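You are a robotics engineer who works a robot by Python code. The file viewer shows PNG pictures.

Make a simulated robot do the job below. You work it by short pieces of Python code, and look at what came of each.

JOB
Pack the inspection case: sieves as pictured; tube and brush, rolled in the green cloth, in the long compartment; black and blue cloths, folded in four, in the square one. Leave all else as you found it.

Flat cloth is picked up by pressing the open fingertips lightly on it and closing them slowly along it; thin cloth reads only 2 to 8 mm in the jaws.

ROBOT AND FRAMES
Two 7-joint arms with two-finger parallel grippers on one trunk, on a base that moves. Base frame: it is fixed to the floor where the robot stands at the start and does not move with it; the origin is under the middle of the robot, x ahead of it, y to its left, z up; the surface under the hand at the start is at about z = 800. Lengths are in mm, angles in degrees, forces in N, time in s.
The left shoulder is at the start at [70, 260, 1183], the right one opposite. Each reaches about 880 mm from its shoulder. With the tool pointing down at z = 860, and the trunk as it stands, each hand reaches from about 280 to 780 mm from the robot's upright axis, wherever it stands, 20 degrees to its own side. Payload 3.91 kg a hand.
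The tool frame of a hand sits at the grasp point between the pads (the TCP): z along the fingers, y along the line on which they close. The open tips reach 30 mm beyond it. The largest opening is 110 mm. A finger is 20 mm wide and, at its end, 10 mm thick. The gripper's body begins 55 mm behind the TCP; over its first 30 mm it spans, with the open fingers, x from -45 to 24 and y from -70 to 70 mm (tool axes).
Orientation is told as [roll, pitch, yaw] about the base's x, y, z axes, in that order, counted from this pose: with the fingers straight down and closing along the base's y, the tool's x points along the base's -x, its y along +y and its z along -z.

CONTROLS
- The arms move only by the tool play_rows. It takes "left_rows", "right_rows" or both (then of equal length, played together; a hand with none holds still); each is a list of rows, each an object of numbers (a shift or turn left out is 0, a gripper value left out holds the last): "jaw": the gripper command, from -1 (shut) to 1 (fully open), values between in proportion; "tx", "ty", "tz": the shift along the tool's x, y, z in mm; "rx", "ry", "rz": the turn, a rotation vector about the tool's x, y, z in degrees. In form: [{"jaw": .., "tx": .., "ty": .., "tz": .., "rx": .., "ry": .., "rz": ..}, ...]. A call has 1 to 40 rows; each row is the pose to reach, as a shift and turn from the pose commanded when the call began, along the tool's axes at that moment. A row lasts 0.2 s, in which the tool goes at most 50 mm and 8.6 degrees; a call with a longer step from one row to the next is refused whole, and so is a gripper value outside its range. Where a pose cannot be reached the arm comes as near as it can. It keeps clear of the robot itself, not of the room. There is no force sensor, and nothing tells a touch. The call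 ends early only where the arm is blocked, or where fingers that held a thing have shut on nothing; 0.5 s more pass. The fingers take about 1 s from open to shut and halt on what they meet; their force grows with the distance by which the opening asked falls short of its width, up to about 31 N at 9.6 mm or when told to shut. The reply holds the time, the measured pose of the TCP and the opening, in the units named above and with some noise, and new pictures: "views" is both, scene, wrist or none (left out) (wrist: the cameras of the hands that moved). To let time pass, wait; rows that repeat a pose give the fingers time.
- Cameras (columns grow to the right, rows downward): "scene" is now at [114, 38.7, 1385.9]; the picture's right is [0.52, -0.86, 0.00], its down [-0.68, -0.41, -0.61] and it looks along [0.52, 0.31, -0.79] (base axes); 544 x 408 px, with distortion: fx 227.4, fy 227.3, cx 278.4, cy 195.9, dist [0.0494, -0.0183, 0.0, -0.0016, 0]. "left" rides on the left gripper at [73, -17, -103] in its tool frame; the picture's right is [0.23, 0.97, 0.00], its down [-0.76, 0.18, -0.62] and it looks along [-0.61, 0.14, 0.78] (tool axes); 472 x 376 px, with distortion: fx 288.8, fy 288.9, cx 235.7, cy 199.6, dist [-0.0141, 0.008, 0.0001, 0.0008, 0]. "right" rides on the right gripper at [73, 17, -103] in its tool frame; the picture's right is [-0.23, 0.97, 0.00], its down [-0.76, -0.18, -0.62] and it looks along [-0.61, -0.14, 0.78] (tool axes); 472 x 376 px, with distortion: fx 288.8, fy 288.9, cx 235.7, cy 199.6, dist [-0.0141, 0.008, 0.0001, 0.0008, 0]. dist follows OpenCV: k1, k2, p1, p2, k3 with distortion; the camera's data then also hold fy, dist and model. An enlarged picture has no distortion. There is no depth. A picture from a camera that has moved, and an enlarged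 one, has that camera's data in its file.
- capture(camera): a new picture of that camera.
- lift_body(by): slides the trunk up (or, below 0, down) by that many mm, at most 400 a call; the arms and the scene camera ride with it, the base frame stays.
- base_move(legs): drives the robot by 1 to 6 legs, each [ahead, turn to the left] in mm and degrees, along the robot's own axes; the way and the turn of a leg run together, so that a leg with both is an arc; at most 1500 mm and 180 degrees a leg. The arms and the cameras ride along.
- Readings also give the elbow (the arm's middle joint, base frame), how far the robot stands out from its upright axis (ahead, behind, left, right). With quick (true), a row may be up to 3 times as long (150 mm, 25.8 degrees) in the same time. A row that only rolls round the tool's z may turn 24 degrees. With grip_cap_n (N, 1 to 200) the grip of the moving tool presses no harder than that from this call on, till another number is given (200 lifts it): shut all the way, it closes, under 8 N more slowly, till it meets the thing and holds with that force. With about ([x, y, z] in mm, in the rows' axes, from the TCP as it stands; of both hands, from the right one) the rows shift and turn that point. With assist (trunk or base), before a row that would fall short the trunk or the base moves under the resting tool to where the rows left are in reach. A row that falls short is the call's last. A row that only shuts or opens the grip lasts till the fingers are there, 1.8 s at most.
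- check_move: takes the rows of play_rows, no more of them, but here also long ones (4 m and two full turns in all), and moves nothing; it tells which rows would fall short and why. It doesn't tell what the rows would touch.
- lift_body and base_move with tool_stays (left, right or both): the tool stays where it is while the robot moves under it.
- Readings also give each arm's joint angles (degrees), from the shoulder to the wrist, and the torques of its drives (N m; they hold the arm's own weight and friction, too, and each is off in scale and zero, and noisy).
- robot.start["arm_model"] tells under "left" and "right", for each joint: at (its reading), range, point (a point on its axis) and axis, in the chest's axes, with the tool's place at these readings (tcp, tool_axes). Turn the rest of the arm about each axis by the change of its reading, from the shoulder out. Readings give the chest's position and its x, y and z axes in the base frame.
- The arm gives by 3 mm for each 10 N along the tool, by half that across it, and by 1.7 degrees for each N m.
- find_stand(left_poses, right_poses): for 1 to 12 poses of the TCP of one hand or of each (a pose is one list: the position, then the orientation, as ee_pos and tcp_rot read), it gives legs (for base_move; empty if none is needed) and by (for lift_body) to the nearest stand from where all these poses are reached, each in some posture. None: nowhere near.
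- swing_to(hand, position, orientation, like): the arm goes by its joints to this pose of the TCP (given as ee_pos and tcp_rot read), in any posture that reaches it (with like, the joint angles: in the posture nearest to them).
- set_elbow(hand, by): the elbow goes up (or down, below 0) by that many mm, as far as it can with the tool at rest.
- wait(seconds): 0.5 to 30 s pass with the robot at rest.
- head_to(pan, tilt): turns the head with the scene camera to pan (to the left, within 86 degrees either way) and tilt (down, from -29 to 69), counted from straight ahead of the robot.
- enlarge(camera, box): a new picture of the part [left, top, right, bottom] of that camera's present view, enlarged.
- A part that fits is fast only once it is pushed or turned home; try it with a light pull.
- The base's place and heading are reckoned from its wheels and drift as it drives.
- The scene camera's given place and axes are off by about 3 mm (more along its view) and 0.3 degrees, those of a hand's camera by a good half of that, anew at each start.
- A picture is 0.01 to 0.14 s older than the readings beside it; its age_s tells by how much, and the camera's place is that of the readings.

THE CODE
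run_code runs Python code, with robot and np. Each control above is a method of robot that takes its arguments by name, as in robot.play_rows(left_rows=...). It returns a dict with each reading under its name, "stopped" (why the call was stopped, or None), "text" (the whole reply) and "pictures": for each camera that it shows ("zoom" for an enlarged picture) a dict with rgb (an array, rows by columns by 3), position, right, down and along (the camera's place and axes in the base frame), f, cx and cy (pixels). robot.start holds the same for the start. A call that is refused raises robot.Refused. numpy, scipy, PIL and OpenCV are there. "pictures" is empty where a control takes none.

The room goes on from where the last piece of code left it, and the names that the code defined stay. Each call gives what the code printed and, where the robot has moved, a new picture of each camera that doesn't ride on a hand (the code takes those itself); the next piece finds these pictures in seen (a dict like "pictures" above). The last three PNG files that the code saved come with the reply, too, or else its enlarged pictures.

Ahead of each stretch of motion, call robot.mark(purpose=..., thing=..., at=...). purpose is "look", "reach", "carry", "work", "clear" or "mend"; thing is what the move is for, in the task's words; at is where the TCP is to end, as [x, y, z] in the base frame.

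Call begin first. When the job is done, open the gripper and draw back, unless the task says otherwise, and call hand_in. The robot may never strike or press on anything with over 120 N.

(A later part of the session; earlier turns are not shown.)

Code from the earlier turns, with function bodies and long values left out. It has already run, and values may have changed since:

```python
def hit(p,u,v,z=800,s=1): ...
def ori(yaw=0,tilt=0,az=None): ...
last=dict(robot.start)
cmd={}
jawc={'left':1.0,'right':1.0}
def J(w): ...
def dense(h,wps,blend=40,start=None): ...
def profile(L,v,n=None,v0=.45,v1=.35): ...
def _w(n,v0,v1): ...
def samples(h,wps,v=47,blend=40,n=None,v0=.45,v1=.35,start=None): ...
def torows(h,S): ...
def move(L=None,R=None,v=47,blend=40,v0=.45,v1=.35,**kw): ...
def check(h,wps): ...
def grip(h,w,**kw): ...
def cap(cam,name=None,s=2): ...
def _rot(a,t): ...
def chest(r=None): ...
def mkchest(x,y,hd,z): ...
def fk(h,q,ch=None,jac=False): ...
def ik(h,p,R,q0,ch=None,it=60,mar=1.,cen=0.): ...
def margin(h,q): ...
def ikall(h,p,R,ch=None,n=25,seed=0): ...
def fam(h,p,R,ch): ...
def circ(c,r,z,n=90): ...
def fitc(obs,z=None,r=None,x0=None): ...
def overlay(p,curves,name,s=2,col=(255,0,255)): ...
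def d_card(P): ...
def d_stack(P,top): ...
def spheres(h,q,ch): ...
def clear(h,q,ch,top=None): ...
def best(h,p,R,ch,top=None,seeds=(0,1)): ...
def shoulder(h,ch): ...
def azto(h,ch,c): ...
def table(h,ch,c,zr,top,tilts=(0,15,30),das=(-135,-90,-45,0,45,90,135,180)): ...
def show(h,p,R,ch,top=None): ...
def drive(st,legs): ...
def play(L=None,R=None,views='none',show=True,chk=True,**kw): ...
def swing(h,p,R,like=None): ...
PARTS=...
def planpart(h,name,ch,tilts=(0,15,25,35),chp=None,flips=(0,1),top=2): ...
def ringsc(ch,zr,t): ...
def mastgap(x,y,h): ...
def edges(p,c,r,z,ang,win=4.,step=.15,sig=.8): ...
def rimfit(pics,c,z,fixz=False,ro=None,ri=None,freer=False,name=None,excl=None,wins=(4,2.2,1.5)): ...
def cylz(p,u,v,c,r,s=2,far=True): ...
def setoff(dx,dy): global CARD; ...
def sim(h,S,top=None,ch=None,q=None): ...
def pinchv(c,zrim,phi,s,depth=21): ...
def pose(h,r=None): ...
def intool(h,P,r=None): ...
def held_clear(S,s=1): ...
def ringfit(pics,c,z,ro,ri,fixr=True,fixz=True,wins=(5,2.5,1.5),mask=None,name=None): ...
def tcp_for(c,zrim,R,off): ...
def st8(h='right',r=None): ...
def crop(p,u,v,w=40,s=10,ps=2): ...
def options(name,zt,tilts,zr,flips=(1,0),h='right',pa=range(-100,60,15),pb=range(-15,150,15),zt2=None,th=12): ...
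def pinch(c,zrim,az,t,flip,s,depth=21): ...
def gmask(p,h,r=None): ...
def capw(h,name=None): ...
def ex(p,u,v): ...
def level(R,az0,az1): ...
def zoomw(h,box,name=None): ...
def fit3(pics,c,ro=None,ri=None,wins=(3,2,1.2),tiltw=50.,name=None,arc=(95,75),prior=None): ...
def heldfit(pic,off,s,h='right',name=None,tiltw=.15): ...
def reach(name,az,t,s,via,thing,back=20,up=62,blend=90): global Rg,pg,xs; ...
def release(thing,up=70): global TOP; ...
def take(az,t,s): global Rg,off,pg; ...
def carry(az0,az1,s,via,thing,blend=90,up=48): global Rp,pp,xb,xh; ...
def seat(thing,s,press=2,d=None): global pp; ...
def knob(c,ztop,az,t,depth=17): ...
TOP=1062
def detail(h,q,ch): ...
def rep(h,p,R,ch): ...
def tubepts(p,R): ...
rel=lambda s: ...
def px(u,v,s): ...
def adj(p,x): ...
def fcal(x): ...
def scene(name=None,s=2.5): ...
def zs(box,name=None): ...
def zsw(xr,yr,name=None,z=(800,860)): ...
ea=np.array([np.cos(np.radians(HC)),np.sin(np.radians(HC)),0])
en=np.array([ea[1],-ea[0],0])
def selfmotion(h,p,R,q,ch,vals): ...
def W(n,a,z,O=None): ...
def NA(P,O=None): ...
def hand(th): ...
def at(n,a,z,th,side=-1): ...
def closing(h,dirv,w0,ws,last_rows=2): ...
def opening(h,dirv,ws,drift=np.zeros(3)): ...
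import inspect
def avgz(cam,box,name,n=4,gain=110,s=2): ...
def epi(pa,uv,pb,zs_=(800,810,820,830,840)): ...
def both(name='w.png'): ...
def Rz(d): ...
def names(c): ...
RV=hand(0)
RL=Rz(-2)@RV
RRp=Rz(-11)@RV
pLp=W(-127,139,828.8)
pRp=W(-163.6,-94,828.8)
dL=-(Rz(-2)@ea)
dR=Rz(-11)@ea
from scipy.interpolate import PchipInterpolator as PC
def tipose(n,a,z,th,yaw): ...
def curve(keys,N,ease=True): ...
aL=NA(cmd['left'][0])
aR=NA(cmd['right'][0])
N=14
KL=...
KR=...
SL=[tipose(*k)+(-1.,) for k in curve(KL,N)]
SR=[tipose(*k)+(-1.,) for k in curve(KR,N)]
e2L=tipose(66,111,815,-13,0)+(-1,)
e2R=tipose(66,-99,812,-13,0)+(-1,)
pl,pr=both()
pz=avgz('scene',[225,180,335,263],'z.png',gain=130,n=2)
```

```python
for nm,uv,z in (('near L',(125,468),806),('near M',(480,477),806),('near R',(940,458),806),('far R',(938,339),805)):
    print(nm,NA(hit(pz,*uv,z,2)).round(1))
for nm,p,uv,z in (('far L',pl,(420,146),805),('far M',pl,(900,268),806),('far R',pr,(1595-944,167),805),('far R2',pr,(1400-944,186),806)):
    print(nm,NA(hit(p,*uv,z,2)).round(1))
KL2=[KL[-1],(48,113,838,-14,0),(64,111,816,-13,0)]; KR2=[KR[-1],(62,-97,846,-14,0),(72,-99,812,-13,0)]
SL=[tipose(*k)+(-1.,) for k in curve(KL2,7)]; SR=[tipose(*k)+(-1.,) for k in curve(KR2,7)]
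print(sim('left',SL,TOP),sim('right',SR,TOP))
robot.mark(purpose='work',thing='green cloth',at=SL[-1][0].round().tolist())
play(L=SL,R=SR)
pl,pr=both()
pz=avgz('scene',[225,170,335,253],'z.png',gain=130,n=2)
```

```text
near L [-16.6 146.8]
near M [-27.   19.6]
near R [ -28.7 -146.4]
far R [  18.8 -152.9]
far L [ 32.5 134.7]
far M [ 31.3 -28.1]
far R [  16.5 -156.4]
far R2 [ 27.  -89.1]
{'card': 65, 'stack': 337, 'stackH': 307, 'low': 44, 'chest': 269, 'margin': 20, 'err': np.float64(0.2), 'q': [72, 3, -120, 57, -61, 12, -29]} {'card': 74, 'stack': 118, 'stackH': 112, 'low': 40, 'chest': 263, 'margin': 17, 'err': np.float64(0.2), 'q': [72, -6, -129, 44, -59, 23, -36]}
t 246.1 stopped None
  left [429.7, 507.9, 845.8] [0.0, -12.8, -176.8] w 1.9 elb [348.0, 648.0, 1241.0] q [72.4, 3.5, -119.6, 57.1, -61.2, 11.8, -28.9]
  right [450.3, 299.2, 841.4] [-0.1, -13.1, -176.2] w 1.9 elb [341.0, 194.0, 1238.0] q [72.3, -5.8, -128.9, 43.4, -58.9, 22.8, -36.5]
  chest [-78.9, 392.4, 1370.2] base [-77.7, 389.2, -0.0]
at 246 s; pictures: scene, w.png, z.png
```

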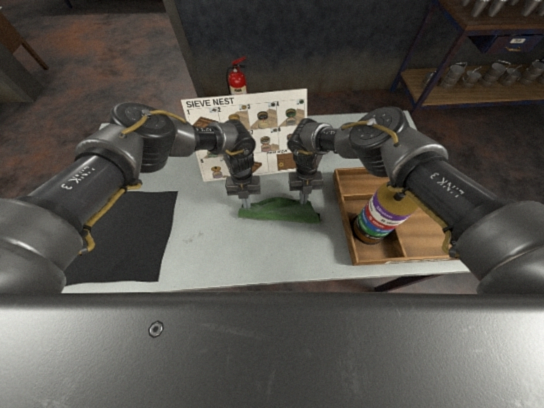

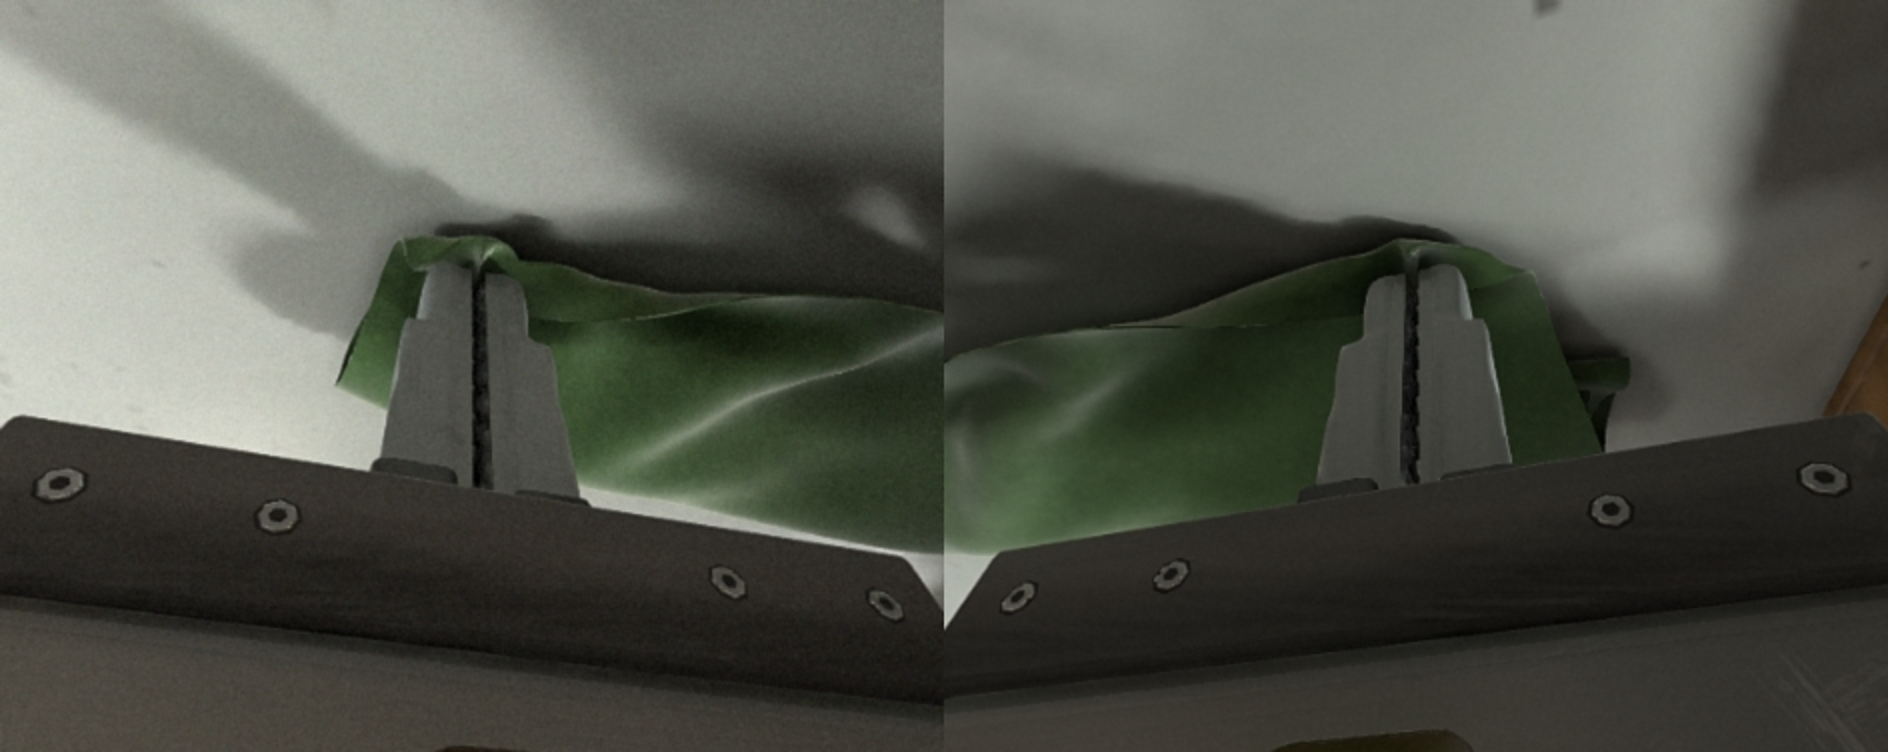

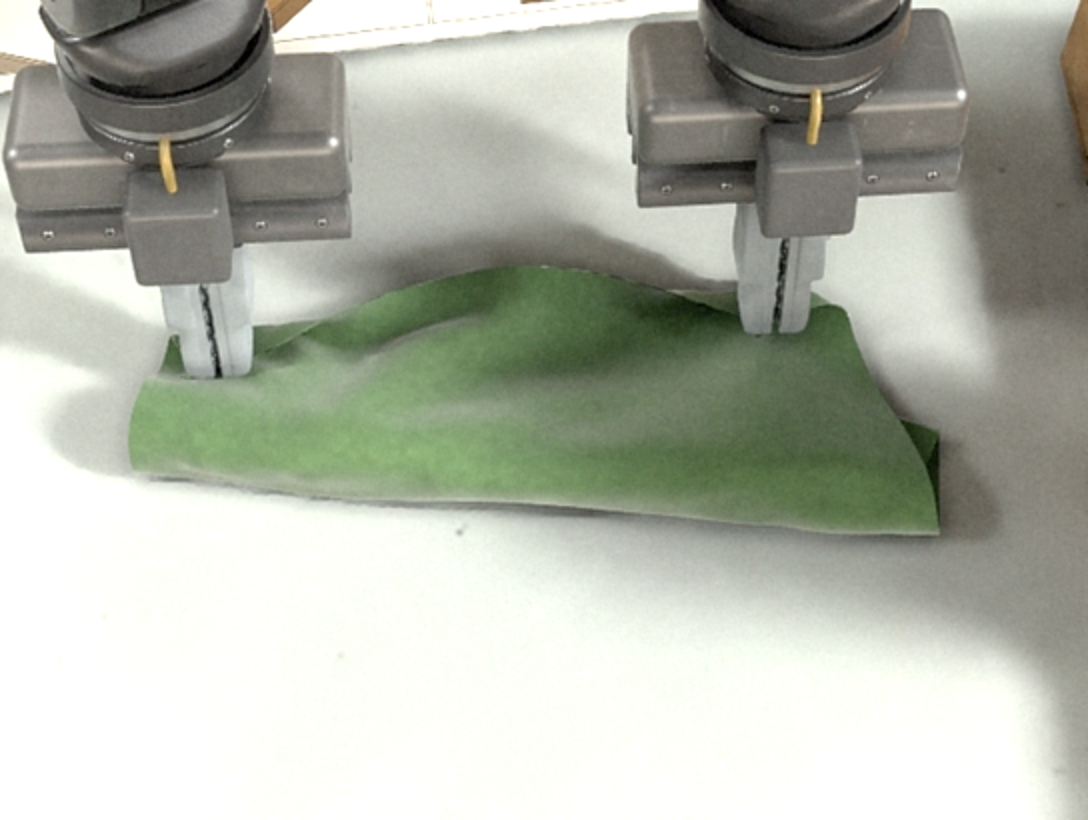

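```python
pL_,RL_=cmd['left']; pR_,RR_=cmd['right']
SL=[(pL_+en*d+np.array([0,0,z]),RL_,J(w)) for d,z,w in ((0,0,10),(1,0,20),(4,1,26),(9,5,30))]
SR=[(pR_+en*d+np.array([0,0,z]),RR_,J(w)) for d,z,w in ((0,0,10),(1,0,20),(3,1,26),(7,5,30))]
eL=W(72,135,905); eR=W(72,-85,905)
SL+=samples('left',[(pL_+en*14+[0,0,25],RL_,32),(eL,RV,36)],22,10,n=5,start=(SL[-1][0],RL_,SL[-1][2]))
SR+=samples('right',[(pR_+en*10+[0,0,25],RR_,32),(eR,RV,40)],22,10,n=5,start=(SR[-1][0],RR_,SR[-1][2]))
print([round(s[2],2) for s in SL],[s[0].round().tolist() for s in SL])
print(sim('left',SL,TOP),sim('right',SR,TOP)); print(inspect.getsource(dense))
```

```text
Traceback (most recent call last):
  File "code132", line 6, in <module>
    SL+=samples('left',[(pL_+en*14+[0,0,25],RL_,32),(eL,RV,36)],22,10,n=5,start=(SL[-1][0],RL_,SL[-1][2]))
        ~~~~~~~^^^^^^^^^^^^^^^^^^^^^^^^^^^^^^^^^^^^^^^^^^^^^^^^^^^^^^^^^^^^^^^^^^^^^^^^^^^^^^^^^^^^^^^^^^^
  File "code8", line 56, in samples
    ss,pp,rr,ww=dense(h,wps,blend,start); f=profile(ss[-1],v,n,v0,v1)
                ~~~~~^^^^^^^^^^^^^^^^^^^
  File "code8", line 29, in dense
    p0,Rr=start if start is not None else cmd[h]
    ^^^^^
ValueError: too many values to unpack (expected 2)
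at 246 s; pictures: none, as the robot has not moved
```

```python
def chain(h,S,wps,v=47,blend=40,n=None,v0=.45,v1=.35):
    "append samples to rows S, starting from the last of them"
    j=jawc[h]; jawc[h]=S[-1][2]
    try: return S+samples(h,wps,v,blend,n,v0,v1,start=(S[-1][0],S[-1][1]))
    finally: jawc[h]=j
SL=chain('left',SL[:4],[(pL_+en*14+[0,0,25],RL_,32),(eL,RV,36)],22,10,n=5)
SR=chain('right',SR[:4],[(pR_+en*10+[0,0,25],RR_,32),(eR,RV,40)],22,10,n=5)
print([round(s[2],2) for s in SL],[s[0].round().tolist() for s in SL])
print(sim('left',SL,TOP),sim('right',SR,TOP))
```

```text
[-0.82, -0.64, -0.53, -0.45, -0.43, -0.4, -0.37, -0.36, -0.35] [[430.0, 508.0, 845.0], [431.0, 508.0, 845.0], [434.0, 508.0, 846.0], [439.0, 509.0, 850.0], [442.0, 509.0, 863.0], [441.0, 514.0, 878.0], [435.0, 523.0, 891.0], [432.0, 529.0, 900.0], [430.0, 532.0, 905.0]]
{'card': 59, 'stack': 339, 'stackH': 311, 'low': 44, 'chest': 269, 'margin': 21, 'err': np.float64(0.1), 'q': [79, 15, -115, 84, -61, -8, -17]} {'card': 71, 'stack': 118, 'stackH': 121, 'low': 40, 'chest': 263, 'margin': 16, 'err': np.float64(0.2), 'q': [80, 5, -118, 76, -59, -2, -21]}
at 246 s; pictures: none, as the robot has not moved
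```

```python
RG=ori(86.0)
gH=W(22,0,905)
parkL=np.array([380,700,960.])
SL=chain('left',SL[:4],[(pL_+en*14+[0,0,28],RL_,32),(W(62,150,915),RV,36),(parkL,RV,36)],40,15,n=14)
out={}
for psi in (86,266):
    S=chain('right',SR[:4],[(pR_+en*10+[0,0,28],RR_,32),(W(66,-80,905),Rz(-15 if psi==86 else 15)@RV,44),(gH,ori(psi),64)],44,15,n=14)
    s=sim('right',S,TOP); print(psi,s); out[psi]=S
    q=np.array(s['q'],float)
    P=[W(22,0,834),W(30,0,930),np.array([505,300,940.]),np.array([505,60,940.]),np.array([500,-28,920.]),np.array([520,-28,842.])]
    Sx=[]; 
    for a,b,y0,y1 in zip(P[:-1],P[1:],(0,0,4,8,8),(0,4,8,8,8)):
        Sx+=[(a+(b-a)*t,ori(psi+y0+(y1-y0)*t),0) for t in np.linspace(0,1,8)]
    print('   carry',sim('right',Sx,TOP,q=q))
print(sim('left',SL,TOP))
```

```text
86 {'card': 71, 'stack': 108, 'stackH': 121, 'low': 40, 'chest': 247, 'margin': 7, 'err': np.float64(0.2), 'q': [68, -2, -98, 74, -77, -19, 79]}
   carry {'card': 111, 'stack': 69, 'stackH': 42, 'low': 38, 'chest': 231, 'margin': 4, 'err': np.float64(0.2), 'q': [68, 25, -109, 32, -57, 12, 10]}
266 {'card': 71, 'stack': 118, 'stackH': 121, 'low': 40, 'chest': 256, 'margin': 13, 'err': np.float64(0.1), 'q': [87, -10, -133, 81, -47, 3, -82]}
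   carry {'card': 113, 'stack': 69, 'stackH': 45, 'low': 38, 'chest': 243, 'margin': 2, 'err': np.float64(0.2), 'q': [77, 24, -145, 46, -32, 26, -141]}
{'card': 59, 'stack': 339, 'stackH': 311, 'low': 44, 'chest': 269, 'margin': 21, 'err': np.float64(0.1), 'q': [87, 42, -118, 107, -62, -11, -24]}
at 246 s; pictures: none, as the robot has not moved
```

```python
for psi in (86,266):
    S=out[psi][3::2]+[out[psi][-1]]
    for p_,y in ((W(22,0,834),0),(W(30,0,930),0),(np.array([505,300,940.]),4),(np.array([505,60,940.]),8),(np.array([470,-28,915.]),8),(np.array([522,-28,842.]),8)):
        S.append((p_,ori(psi+y),0.))
    print(psi,robot.check_move(right_rows=torows('right',S))['text'])
```

```text
86 every row is in reach
266 right hand would fall short: row 11, 12 (row 11: the arm would meet the other arm; short by 56.0 mm and 0.0 degrees; another posture of the arm reaches the last pose; with assist the robot looks for a place from which the rows are in reach)
at 246 s; pictures: scene
```

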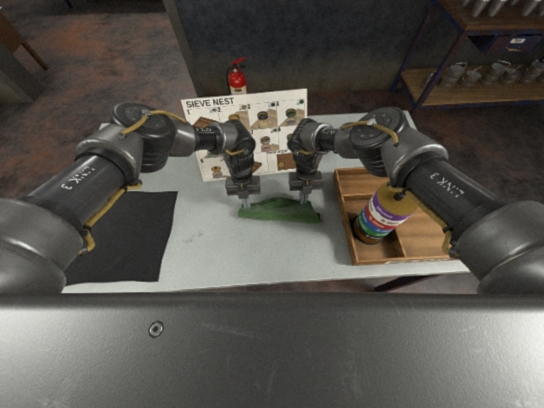

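```python
robot.mark(purpose='reach',thing='tube and brush, rolled in the green cloth',at=gH.round().tolist())
play(L=SL,R=out[86])
print(clear('right',np.array(last['right_joint angles']),chest(),TOP))
pr=capw('right','r.png')
pz=avgz('scene',[225,170,335,253],'z.png',gain=130,n=3)
```

```text
t 250.5 stopped None
  left [380.2, 699.3, 961.0] [0.1, 0.1, -176.8] w 34.4 elb [291.0, 884.0, 1342.0] q [87.5, 41.8, -118.4, 107.2, -61.4, -10.4, -23.5]
  right [387.0, 394.2, 905.3] [-0.1, -0.1, 86.3] w 64.4 elb [348.0, 178.0, 1252.0] q [73.1, -2.5, -106.4, 76.3, -70.9, -12.8, 82.7]
  chest [-78.9, 392.2, 1369.5] base [-77.7, 389.2, -0.0]
{'card': np.float64(182.11194990845956), 'stack': np.float64(132.85375994948197), 'stackH': np.float64(155.48436591169192), 'low': np.float64(109.00808932439861), 'chest': np.float64(252.75453203210702)}
at 251 s; pictures: scene, r.png, z.png
```

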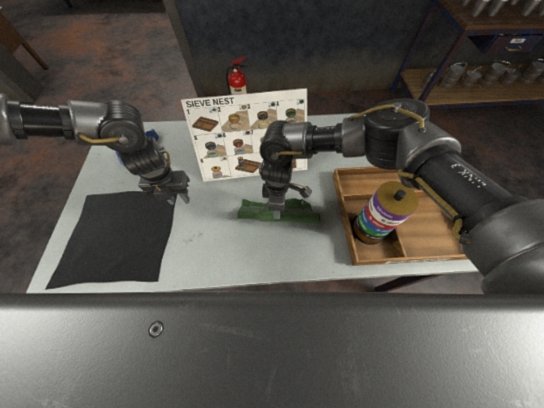

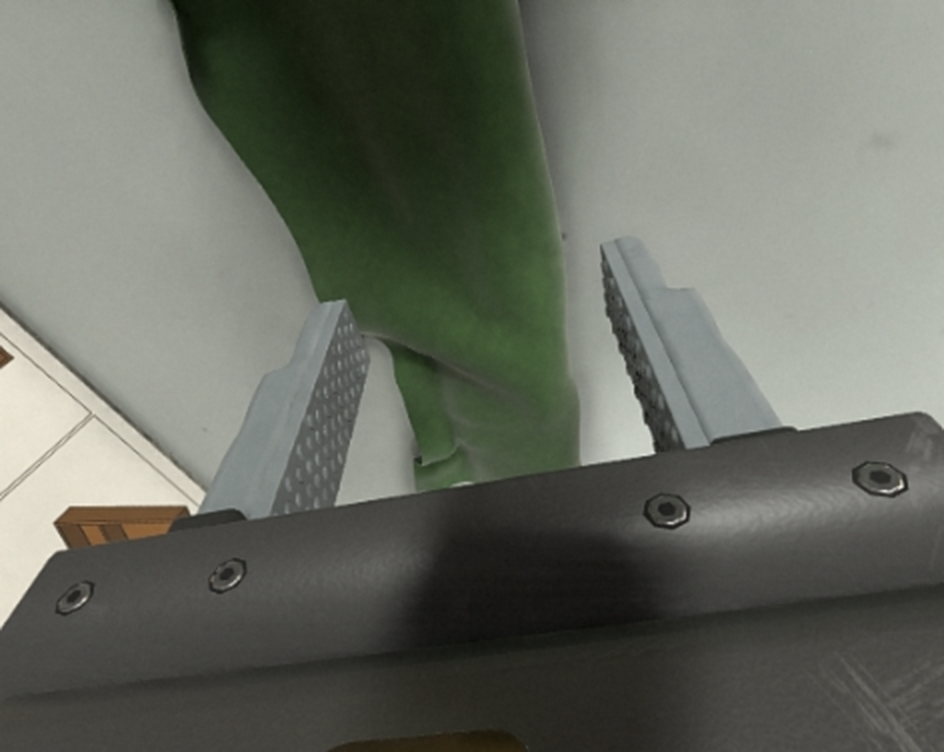

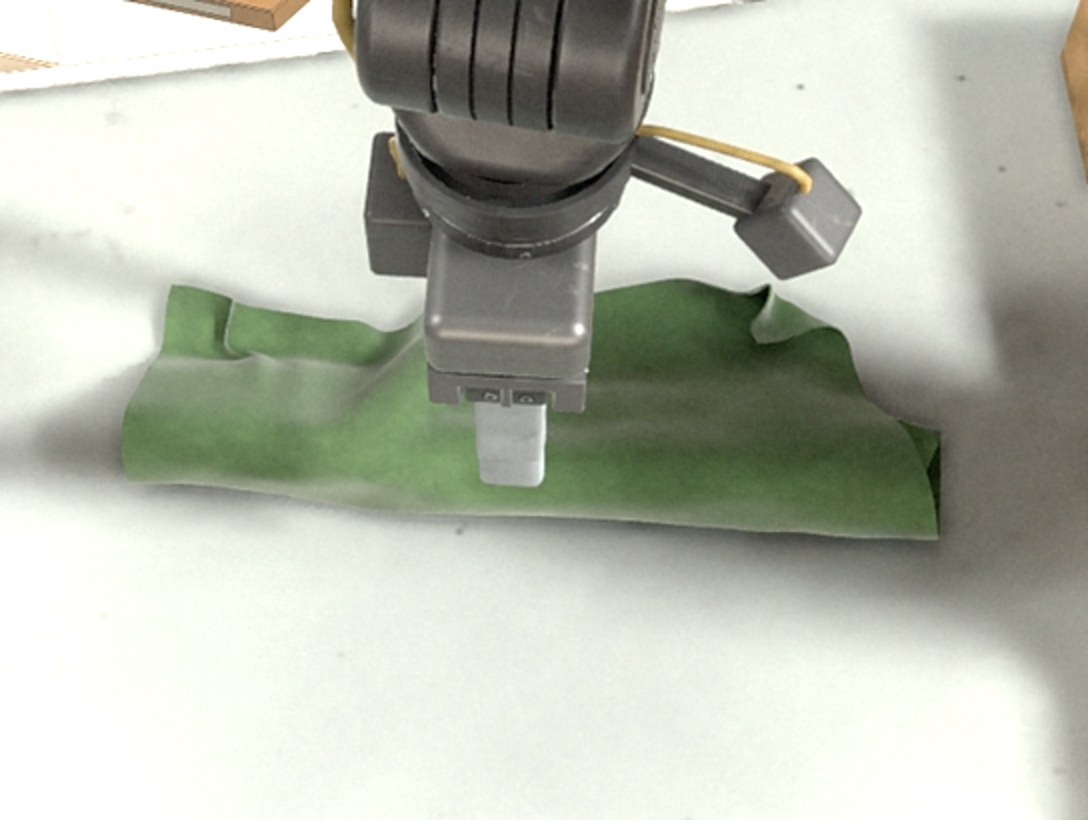

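```python
for nm,uv,z in (('near L',(126,480),807),('near',(280,492),807),('near',(400,511),807),('near',(540,517),807),('near',(750,529),807),('near R',(938,539),807),('far R',(939,431),805),
   ('tail L',(174,285),805),('tail',(360,321),805),('tail',(600,291),803),('tail',(680,279),803),('tail R',(845,330),803),('shoulder L',(165,357),822),('shoulder',(350,363),822),('shoulder R',(800,392),822)):
    print(nm,NA(hit(pz,*uv,z,2)).round(1))
for nm,uv,z in (('near',(520,5),812),('near',(545,160),812),('near',(565,280),812),('near',(578,400),812),('tail',(175,10),803),('tail',(200,100),803),('tail',(265,190),803),('tail',(315,290),803),('tail',(395,360),805),('far sh',(330,60),822),('far sh',(400,200),822)):
    print('hand',nm,NA(hit(pr,*uv,z,2)).round(1))
zr=avgz('right',[60,0,360,240],'zr.png',gain=90,n=3)
```

```text
near L [ 16.5 147.3]
near [ 8.7 91. ]
near [-1.2 47.4]
near [-6.3 -3.3]
near [-15.1 -79. ]
near R [ -22.6 -146.5]
far R [  21.1 -153.7]
tail L [ 98.6 131.8]
tail [79.  60.6]
tail [ 88.3 -32.1]
tail [ 91.9 -63.4]
tail R [  66.3 -124.4]
shoulder L [ 58.7 132. ]
shoulder [52.5 63.7]
shoulder R [  31.7 -101. ]
hand near [-12.7 -51.2]
hand near [-8.  -7.9]
hand near [-3.3 36.5]
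hand near [ 5.7 94.4]
hand tail [ 83.5 -84.6]
hand tail [ 91.5 -61.7]
hand tail [ 87.7 -29.5]
hand tail [90.8 11.4]
hand tail [74.4 51.8]
hand far sh [ 41.8 -58.3]
hand far sh [ 39.7 -15.1]
at 251 s; pictures: zr.png
```

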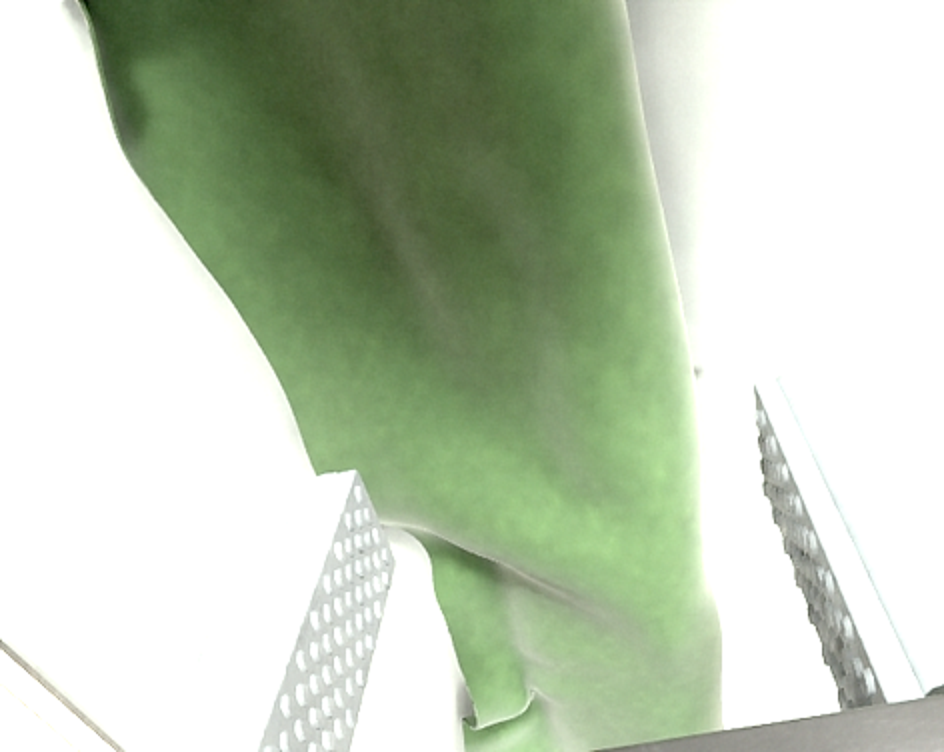

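```python
RG=ori(86.0); pG=W(21,0,834.0)
robot.mark(purpose='reach',thing='tube and brush, rolled in the green cloth',at=pG.round().tolist())
move(R=[(pG+[0,0,35],RG,68),(pG,RG,68)],v=20,blend=10,v1=.25,show=False)
st8('right')
pr0=capw('right','r0.png')
play(R=[(pG,RG,J(w)) for w in (60,52,45,38,30)]+[(pG,RG,-1.)]*2,grip_cap_n=18)
pr=capw('right','r.png')
pz=avgz('scene',[225,170,335,253],'z.png',gain=130,n=3)
```

```text
cmd [386.8 394.2 834. ] meas-cmd [-1.   0.6  0.3] rot err [0.  0.  0.4] w 67.3 tq [21.87, -4.03, 4.18, -1.85, -0.05, -0.04, -0.12]
t 260.0 stopped None
  left [380.3, 699.7, 960.3] [0.1, 0.1, -176.8] w 34.4 elb [291.0, 884.0, 1341.0] q [87.4, 41.8, -118.4, 107.2, -61.4, -10.5, -23.4]
  right [385.9, 394.6, 833.4] [0.1, 0.0, 86.3] w 38.9 elb [328.0, 195.0, 1207.0] q [66.0, -5.2, -110.5, 63.9, -63.5, -13.8, 73.8]
  chest [-78.4, 392.6, 1369.5] base [-77.8, 389.2, -0.0]
at 260 s; pictures: scene, r0.png, r.png, z.png
```

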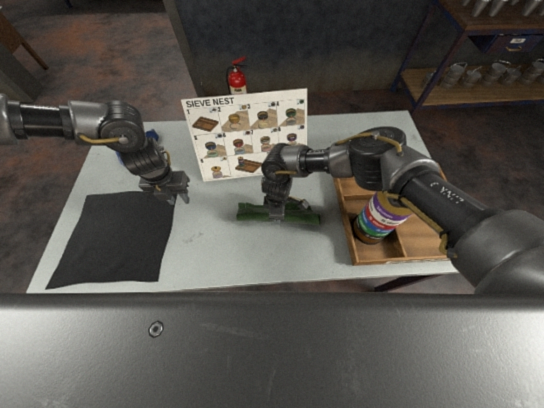

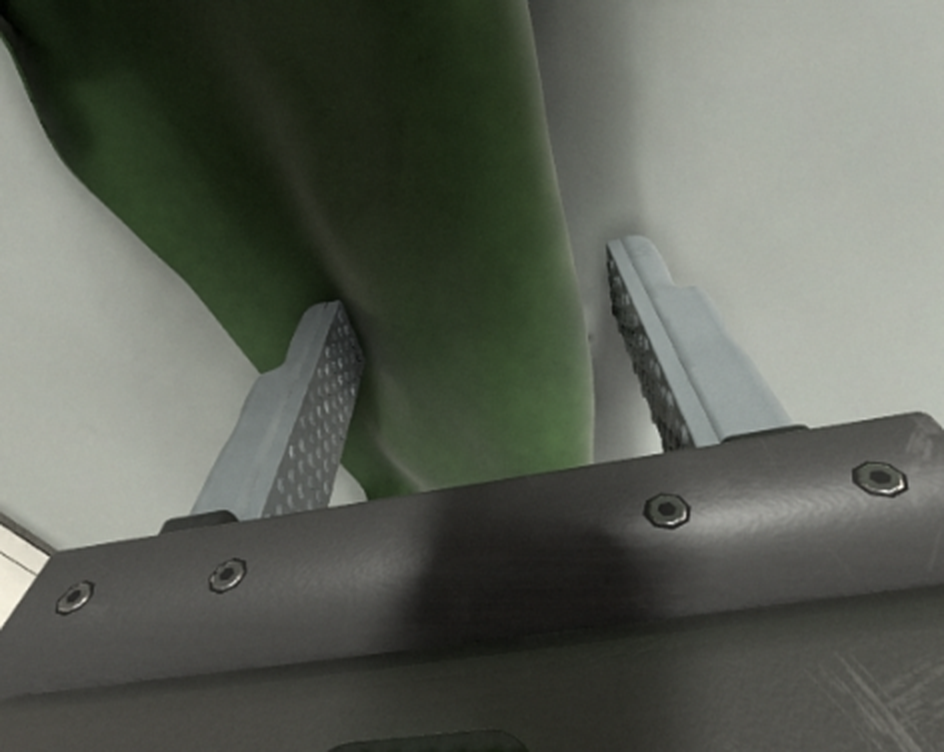

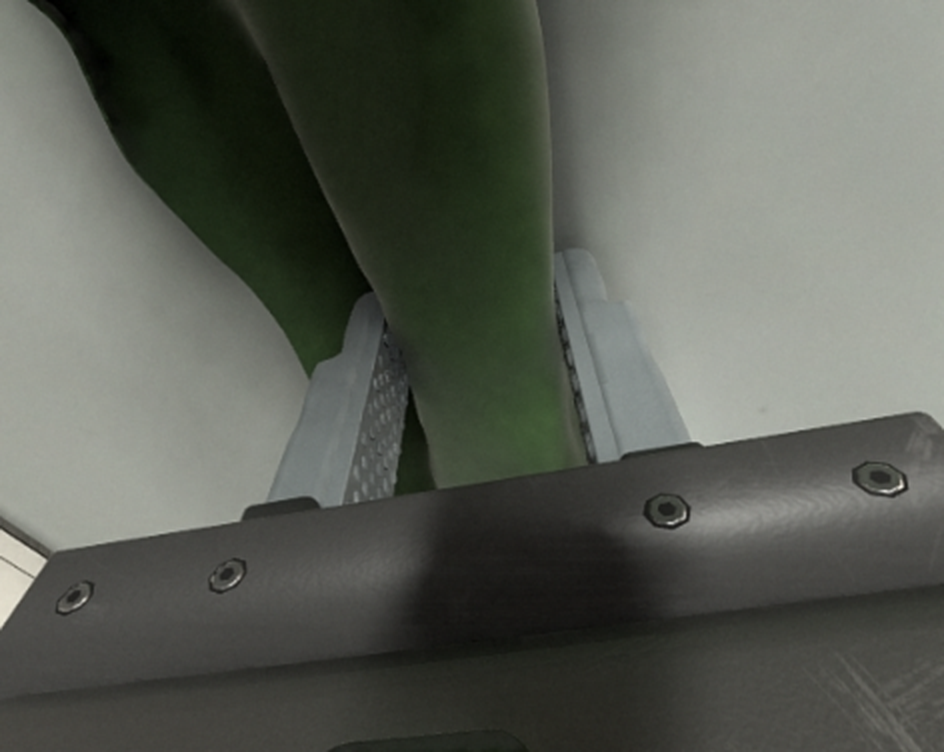

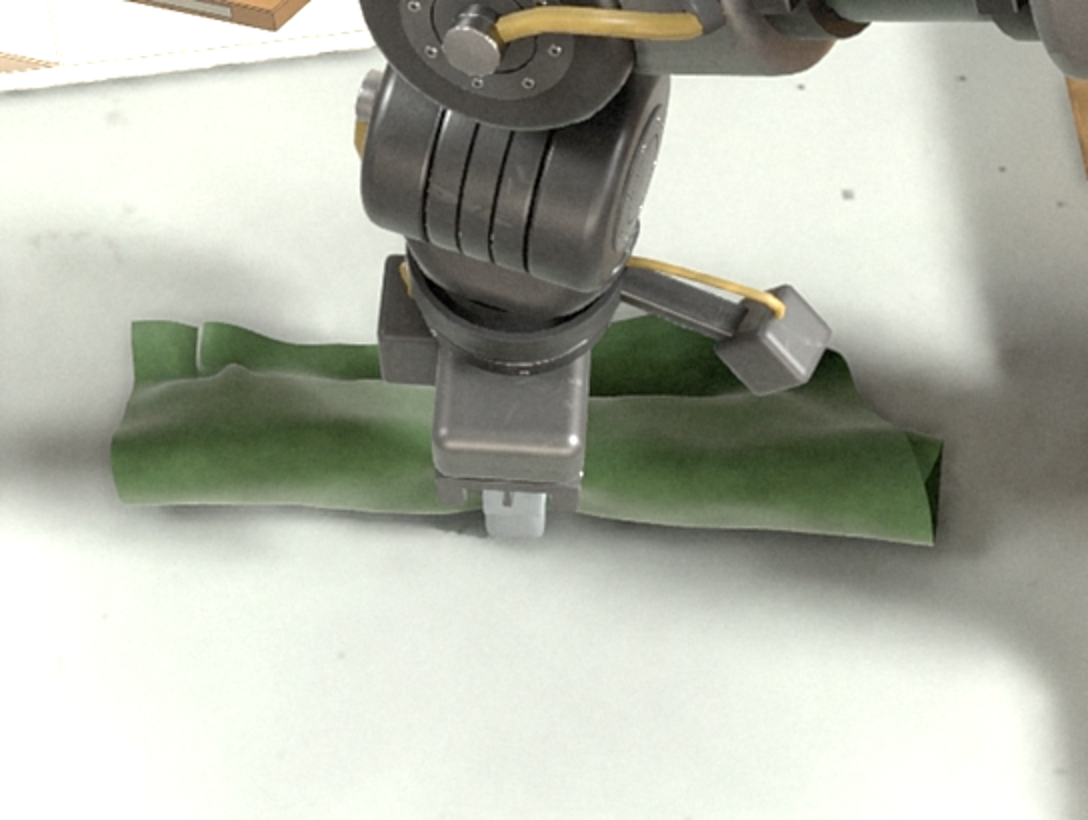

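```python
w=[(pG+[3,0,26],RG,None),(np.array([430,385,868.]),ori(88),None),(np.array([492,350,866.]),ori(91),None)]
print(sim('right',samples('right',w,20,15),TOP))
robot.mark(purpose='carry',thing='tube and brush, rolled in the green cloth',at=[492,350,866])
move(R=w,v=20,blend=15)
pl,pr=both()
pz=avgz('scene',[225,150,345,240],'z.png',gain=130,n=3)
```

```text
{'card': 80, 'stack': 99, 'stackH': 153, 'low': 46, 'chest': 239, 'margin': 16, 'err': np.float64(0.1), 'q': [72, -7, -114, 43, -62, 3, 53]}
t 262.2 stopped None
  left [380.1, 699.4, 960.4] [0.0, 0.1, -176.8] w 34.4 elb [291.0, 884.0, 1341.0] q [87.4, 41.8, -118.4, 107.2, -61.4, -10.4, -23.4]
  right [492.2, 350.0, 865.5] [0.2, -0.1, 91.3] w 38.9 elb [339.0, 208.0, 1238.0] q [71.2, -7.3, -112.9, 41.5, -62.8, 2.3, 51.7]
  chest [-78.7, 392.2, 1369.5] base [-77.8, 389.2, -0.0]
at 262 s; pictures: scene, w.png, z.png
```

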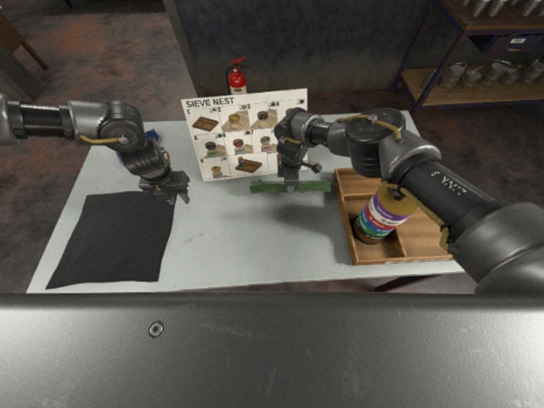

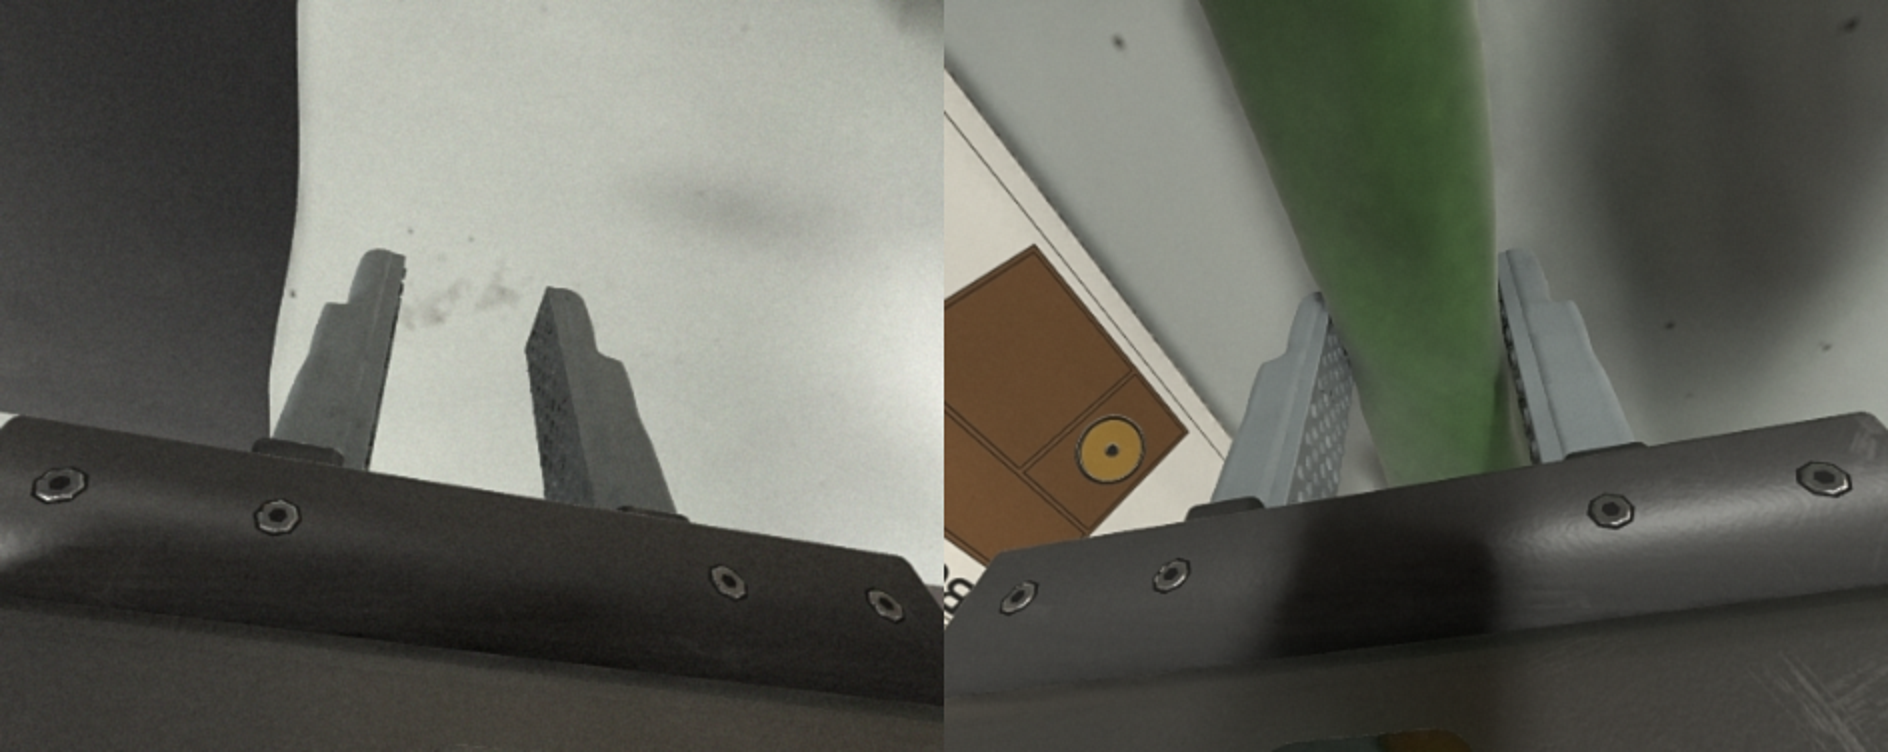

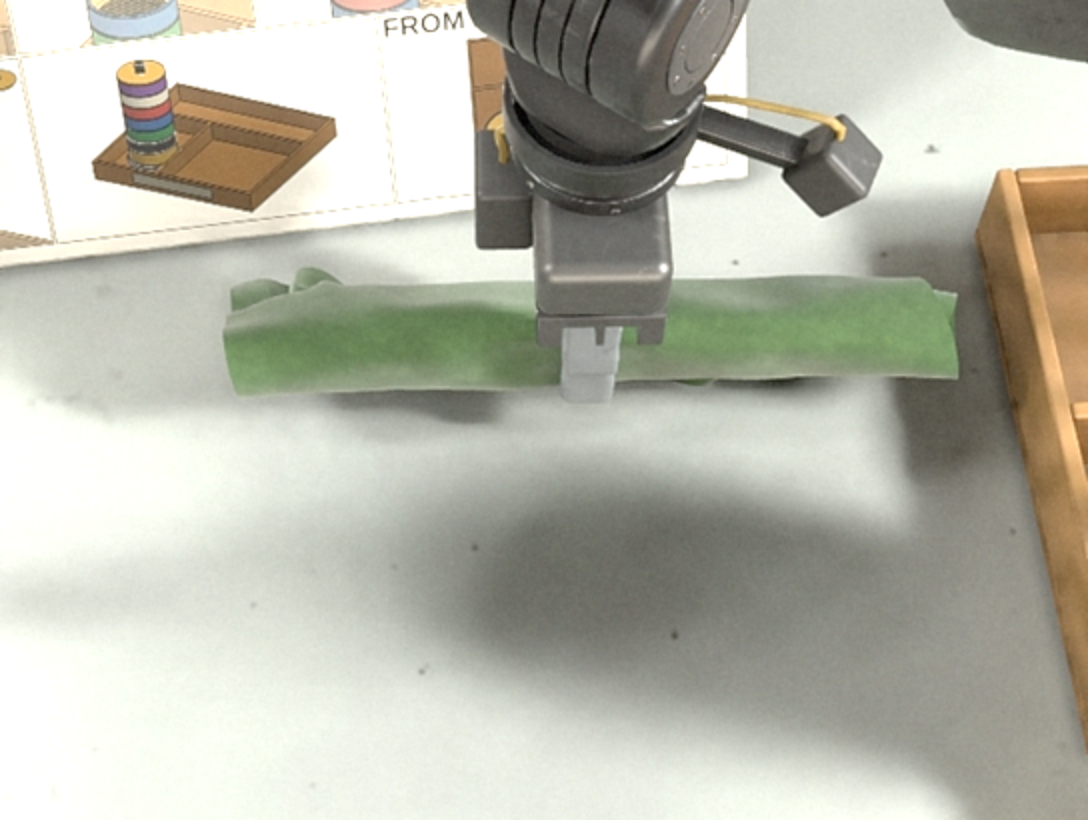

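```python
w=[(np.array([505,335,935.]),ori(92),None),(np.array([516,150,945.]),ori(94),None),(np.array([516,10,942.]),ori(94),None),(np.array([512,-26,925.]),ori(94),None)]
S=samples('right',w,34,30); print(len(S),sim('right',S,TOP))
print(check('right',w+[(np.array([535,-26,840.]),ori(94))]))
robot.mark(purpose='carry',thing='tube and brush, rolled in the green cloth',at=[512,-26,925])
play(R=S)
print(clear('right',np.array(last['right_joint angles']),chest(),TOP))
pr=capw('right','r.png')
pz=avgz('scene',[320,145,470,258],'z.png',gain=170,n=3)
```

```text
15 {'card': 85, 'stack': 80, 'stackH': 55, 'low': 84, 'chest': 267, 'margin': 16, 'err': np.float64(0.2), 'q': [81, 36, -115, 60, -59, 8, 24]}
every row is in reach
t 265.9 stopped None
  left [380.1, 699.5, 960.4] [0.0, 0.1, -176.8] w 34.4 elb [291.0, 884.0, 1341.0] q [87.4, 41.8, -118.4, 107.2, -61.4, -10.4, -23.4]
  right [513.1, -25.9, 924.3] [0.1, 0.0, 94.2] w 38.9 elb [310.0, -64.0, 1307.0] q [81.5, 35.1, -117.9, 59.4, -57.9, 9.9, 24.5]
  chest [-78.7, 392.3, 1369.6] base [-77.7, 389.2, -0.0]
{'card': np.float64(283.0178300771067), 'stack': np.float64(105.95731115115646), 'stackH': np.float64(72.89328938720163), 'low': np.float64(128.03033194498573), 'chest': np.float64(341.0521571991943)}
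at 266 s; pictures: scene, r.png, z.png
```

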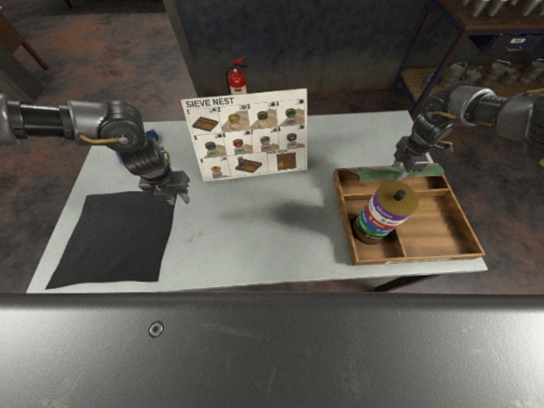

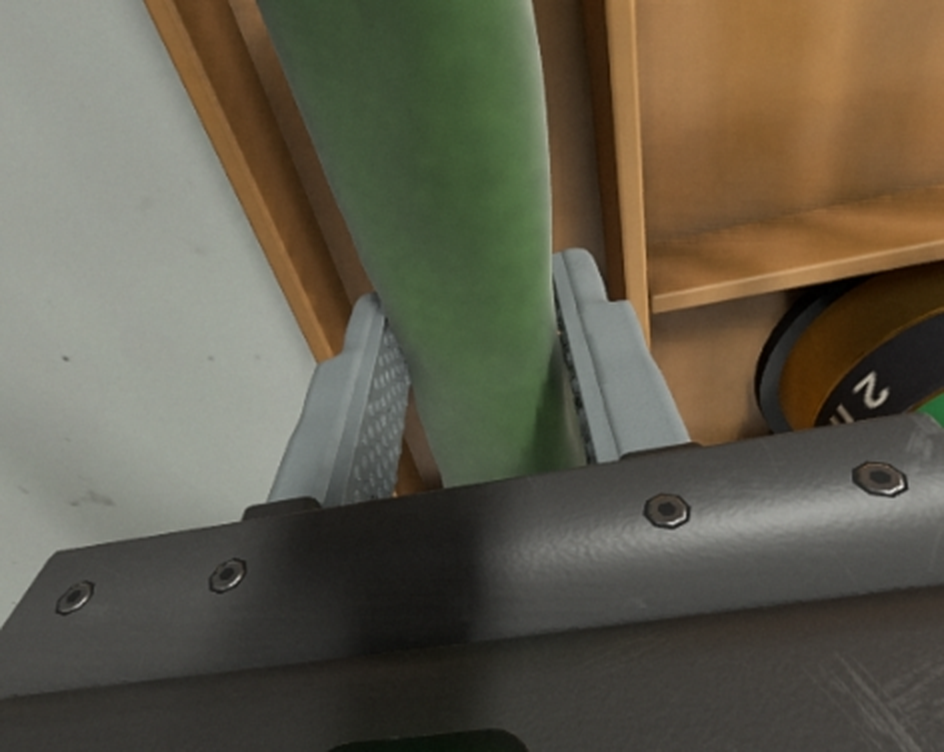

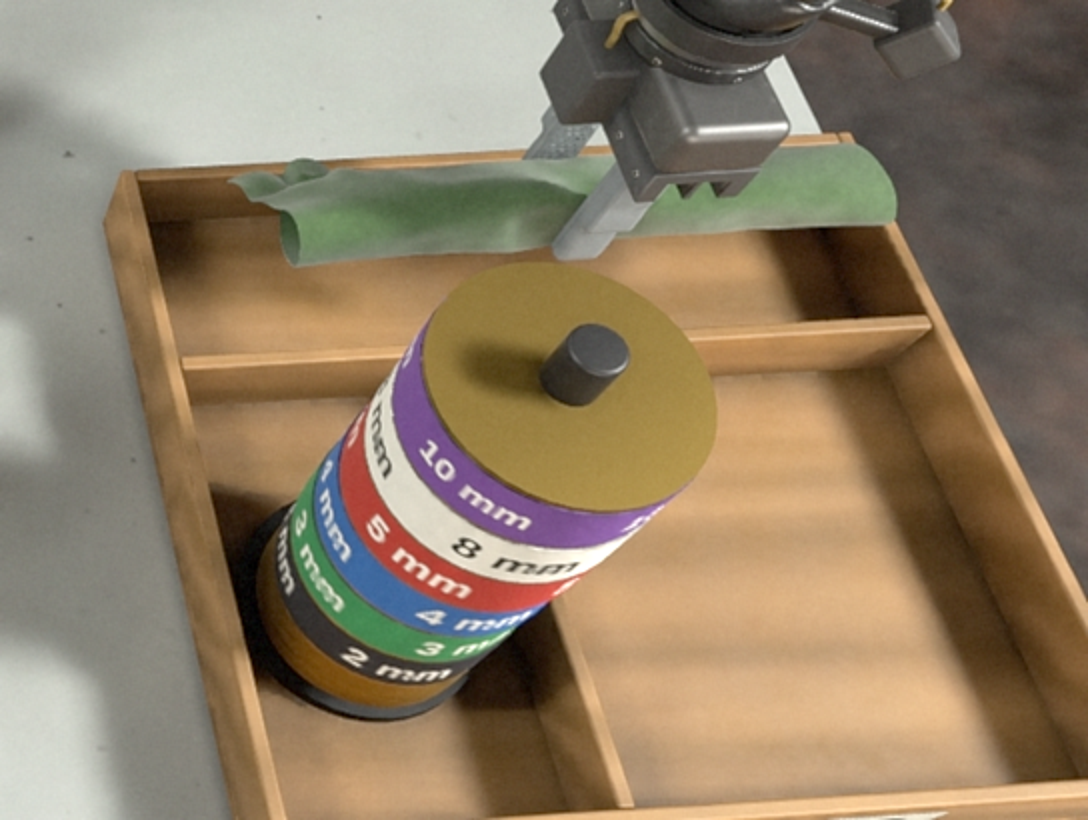

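```python
for nm,uv in (('far outer',(146,2)),('far outer',(314,358)),('far inner',(166,2)),('far inner',(331,352)),('div far',(605,2)),('div far',(625,295)),('div near',(635,2)),('div near',(650,295)),('short div R',(660,297)),('short div L',(660,312)),('short div R',(940,243))):
    print(nm,hit(pr,*uv,850,2).round(1))
for nm,uv in (('inner far-left',(137,181)),('inner far-right',(838,141)),('div left',(182,358)),('div right',(925,316)),('div left near',(184,368)),('div right near',(931,326))):
    print('scene',nm,hit(pz,*uv,850,2).round(1))
for nm,uv,z in (('roll L near',(295,265),896),('roll R near',(893,222),896),('roll L far tail',(230,181),895),('roll R top',(860,146),915)):
    print('scene',nm,hit(pz,*uv,z,2).round(1))
print([ (k,v) for k,v in (PARTS.items() if isinstance(PARTS,dict) else enumerate(PARTS))][:12])
```

```text
far outer [585.  -99.7 850. ]
far outer [577.8  12.4 850. ]
far inner [580.  -98.9 850. ]
far inner [570.7  10.8 850. ]
div far [469.5 -81.6 850. ]
div far [463.7   3.8 850. ]
div near [461.9 -80.4 850. ]
div near [455.2   5.2 850. ]
short div R [451.7   6.5 850. ]
short div L [451.4  12.5 850. ]
short div R [362.4   0.4 850. ]
scene inner far-left [560.9 168.2 850. ]
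scene inner far-right [ 590.  -214.7  850. ]
scene div left [452.2 159.2 850. ]
scene div right [ 479.  -221.8  850. ]
scene div left near [446.4 159.  850. ]
scene div right near [ 473.1 -222.7  850. ]
scene roll L near [477.7 112.7 896. ]
scene roll R near [ 504.7 -185.8  896. ]
scene roll L far tail [528.2 136.1 895. ]
scene roll R top [ 536.6 -168.9  915. ]
[('pan', (722, 814)), ('black', (804, -155)), ('green', (816, 189)), ('blue', (585, 808)), ('red', (683, -128)), ('white', (671, 168)), ('purple', (419, 599))]
at 266 s; pictures: none, as the robot has not moved
```

```python
RC=ori(94.2)
w=[(np.array([500.5,-27,895.]),RC,None),(np.array([500.5,-27,875.]),RC,None),(np.array([518,-26,860.]),RC,None),(np.array([532,-25,848.]),RC,None),(np.array([532,-25,842.5]),RC,None)]
S=samples('right',w,13,6,v1=.3); print(len(S),sim('right',S,TOP))
robot.mark(purpose='carry',thing='tube and brush, rolled in the green cloth',at=[532,-25,842])
play(R=S); st8('right')
print(clear('right',np.array(last['right_joint angles']),chest(),TOP))
pr=capw('right','r.png')
pz=avgz('scene',[320,145,470,258],'z.png',gain=170,n=3)
```

```text
10 {'card': 261, 'stack': 66, 'stackH': 63, 'low': 47, 'chest': 313, 'margin': 23, 'err': np.float64(0.2), 'q': [70, 22, -124, 31, -50, 22, 18]}
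t 268.7 stopped None
  left [379.9, 699.7, 960.5] [0.1, 0.1, -176.8] w 34.4 elb [291.0, 884.0, 1341.0] q [87.4, 41.8, -118.4, 107.2, -61.4, -10.5, -23.4]
  right [533.3, -24.9, 842.5] [0.0, 0.0, 94.2] w 38.5 elb [324.0, 18.0, 1227.0] q [69.6, 21.2, -124.0, 28.5, -50.3, 23.4, 17.5]
  chest [-79.1, 392.6, 1369.7] base [-77.8, 389.2, -0.0]
  cmd [532.  -25.  842.5] meas-cmd [1.3 0.1 0. ] rot err [0. 0. 0.] w 38.5 tq [25.36, 1.31, 1.27, -5.14, -0.07, -0.01, -0.03]
{'card': np.float64(260.3278230295375), 'stack': np.float64(64.19901209466126), 'stackH': np.float64(89.96667288143195), 'low': np.float64(46.64435958363879), 'chest': np.float64(310.96787790934593)}
at 269 s; pictures: scene, r.png, z.png
```

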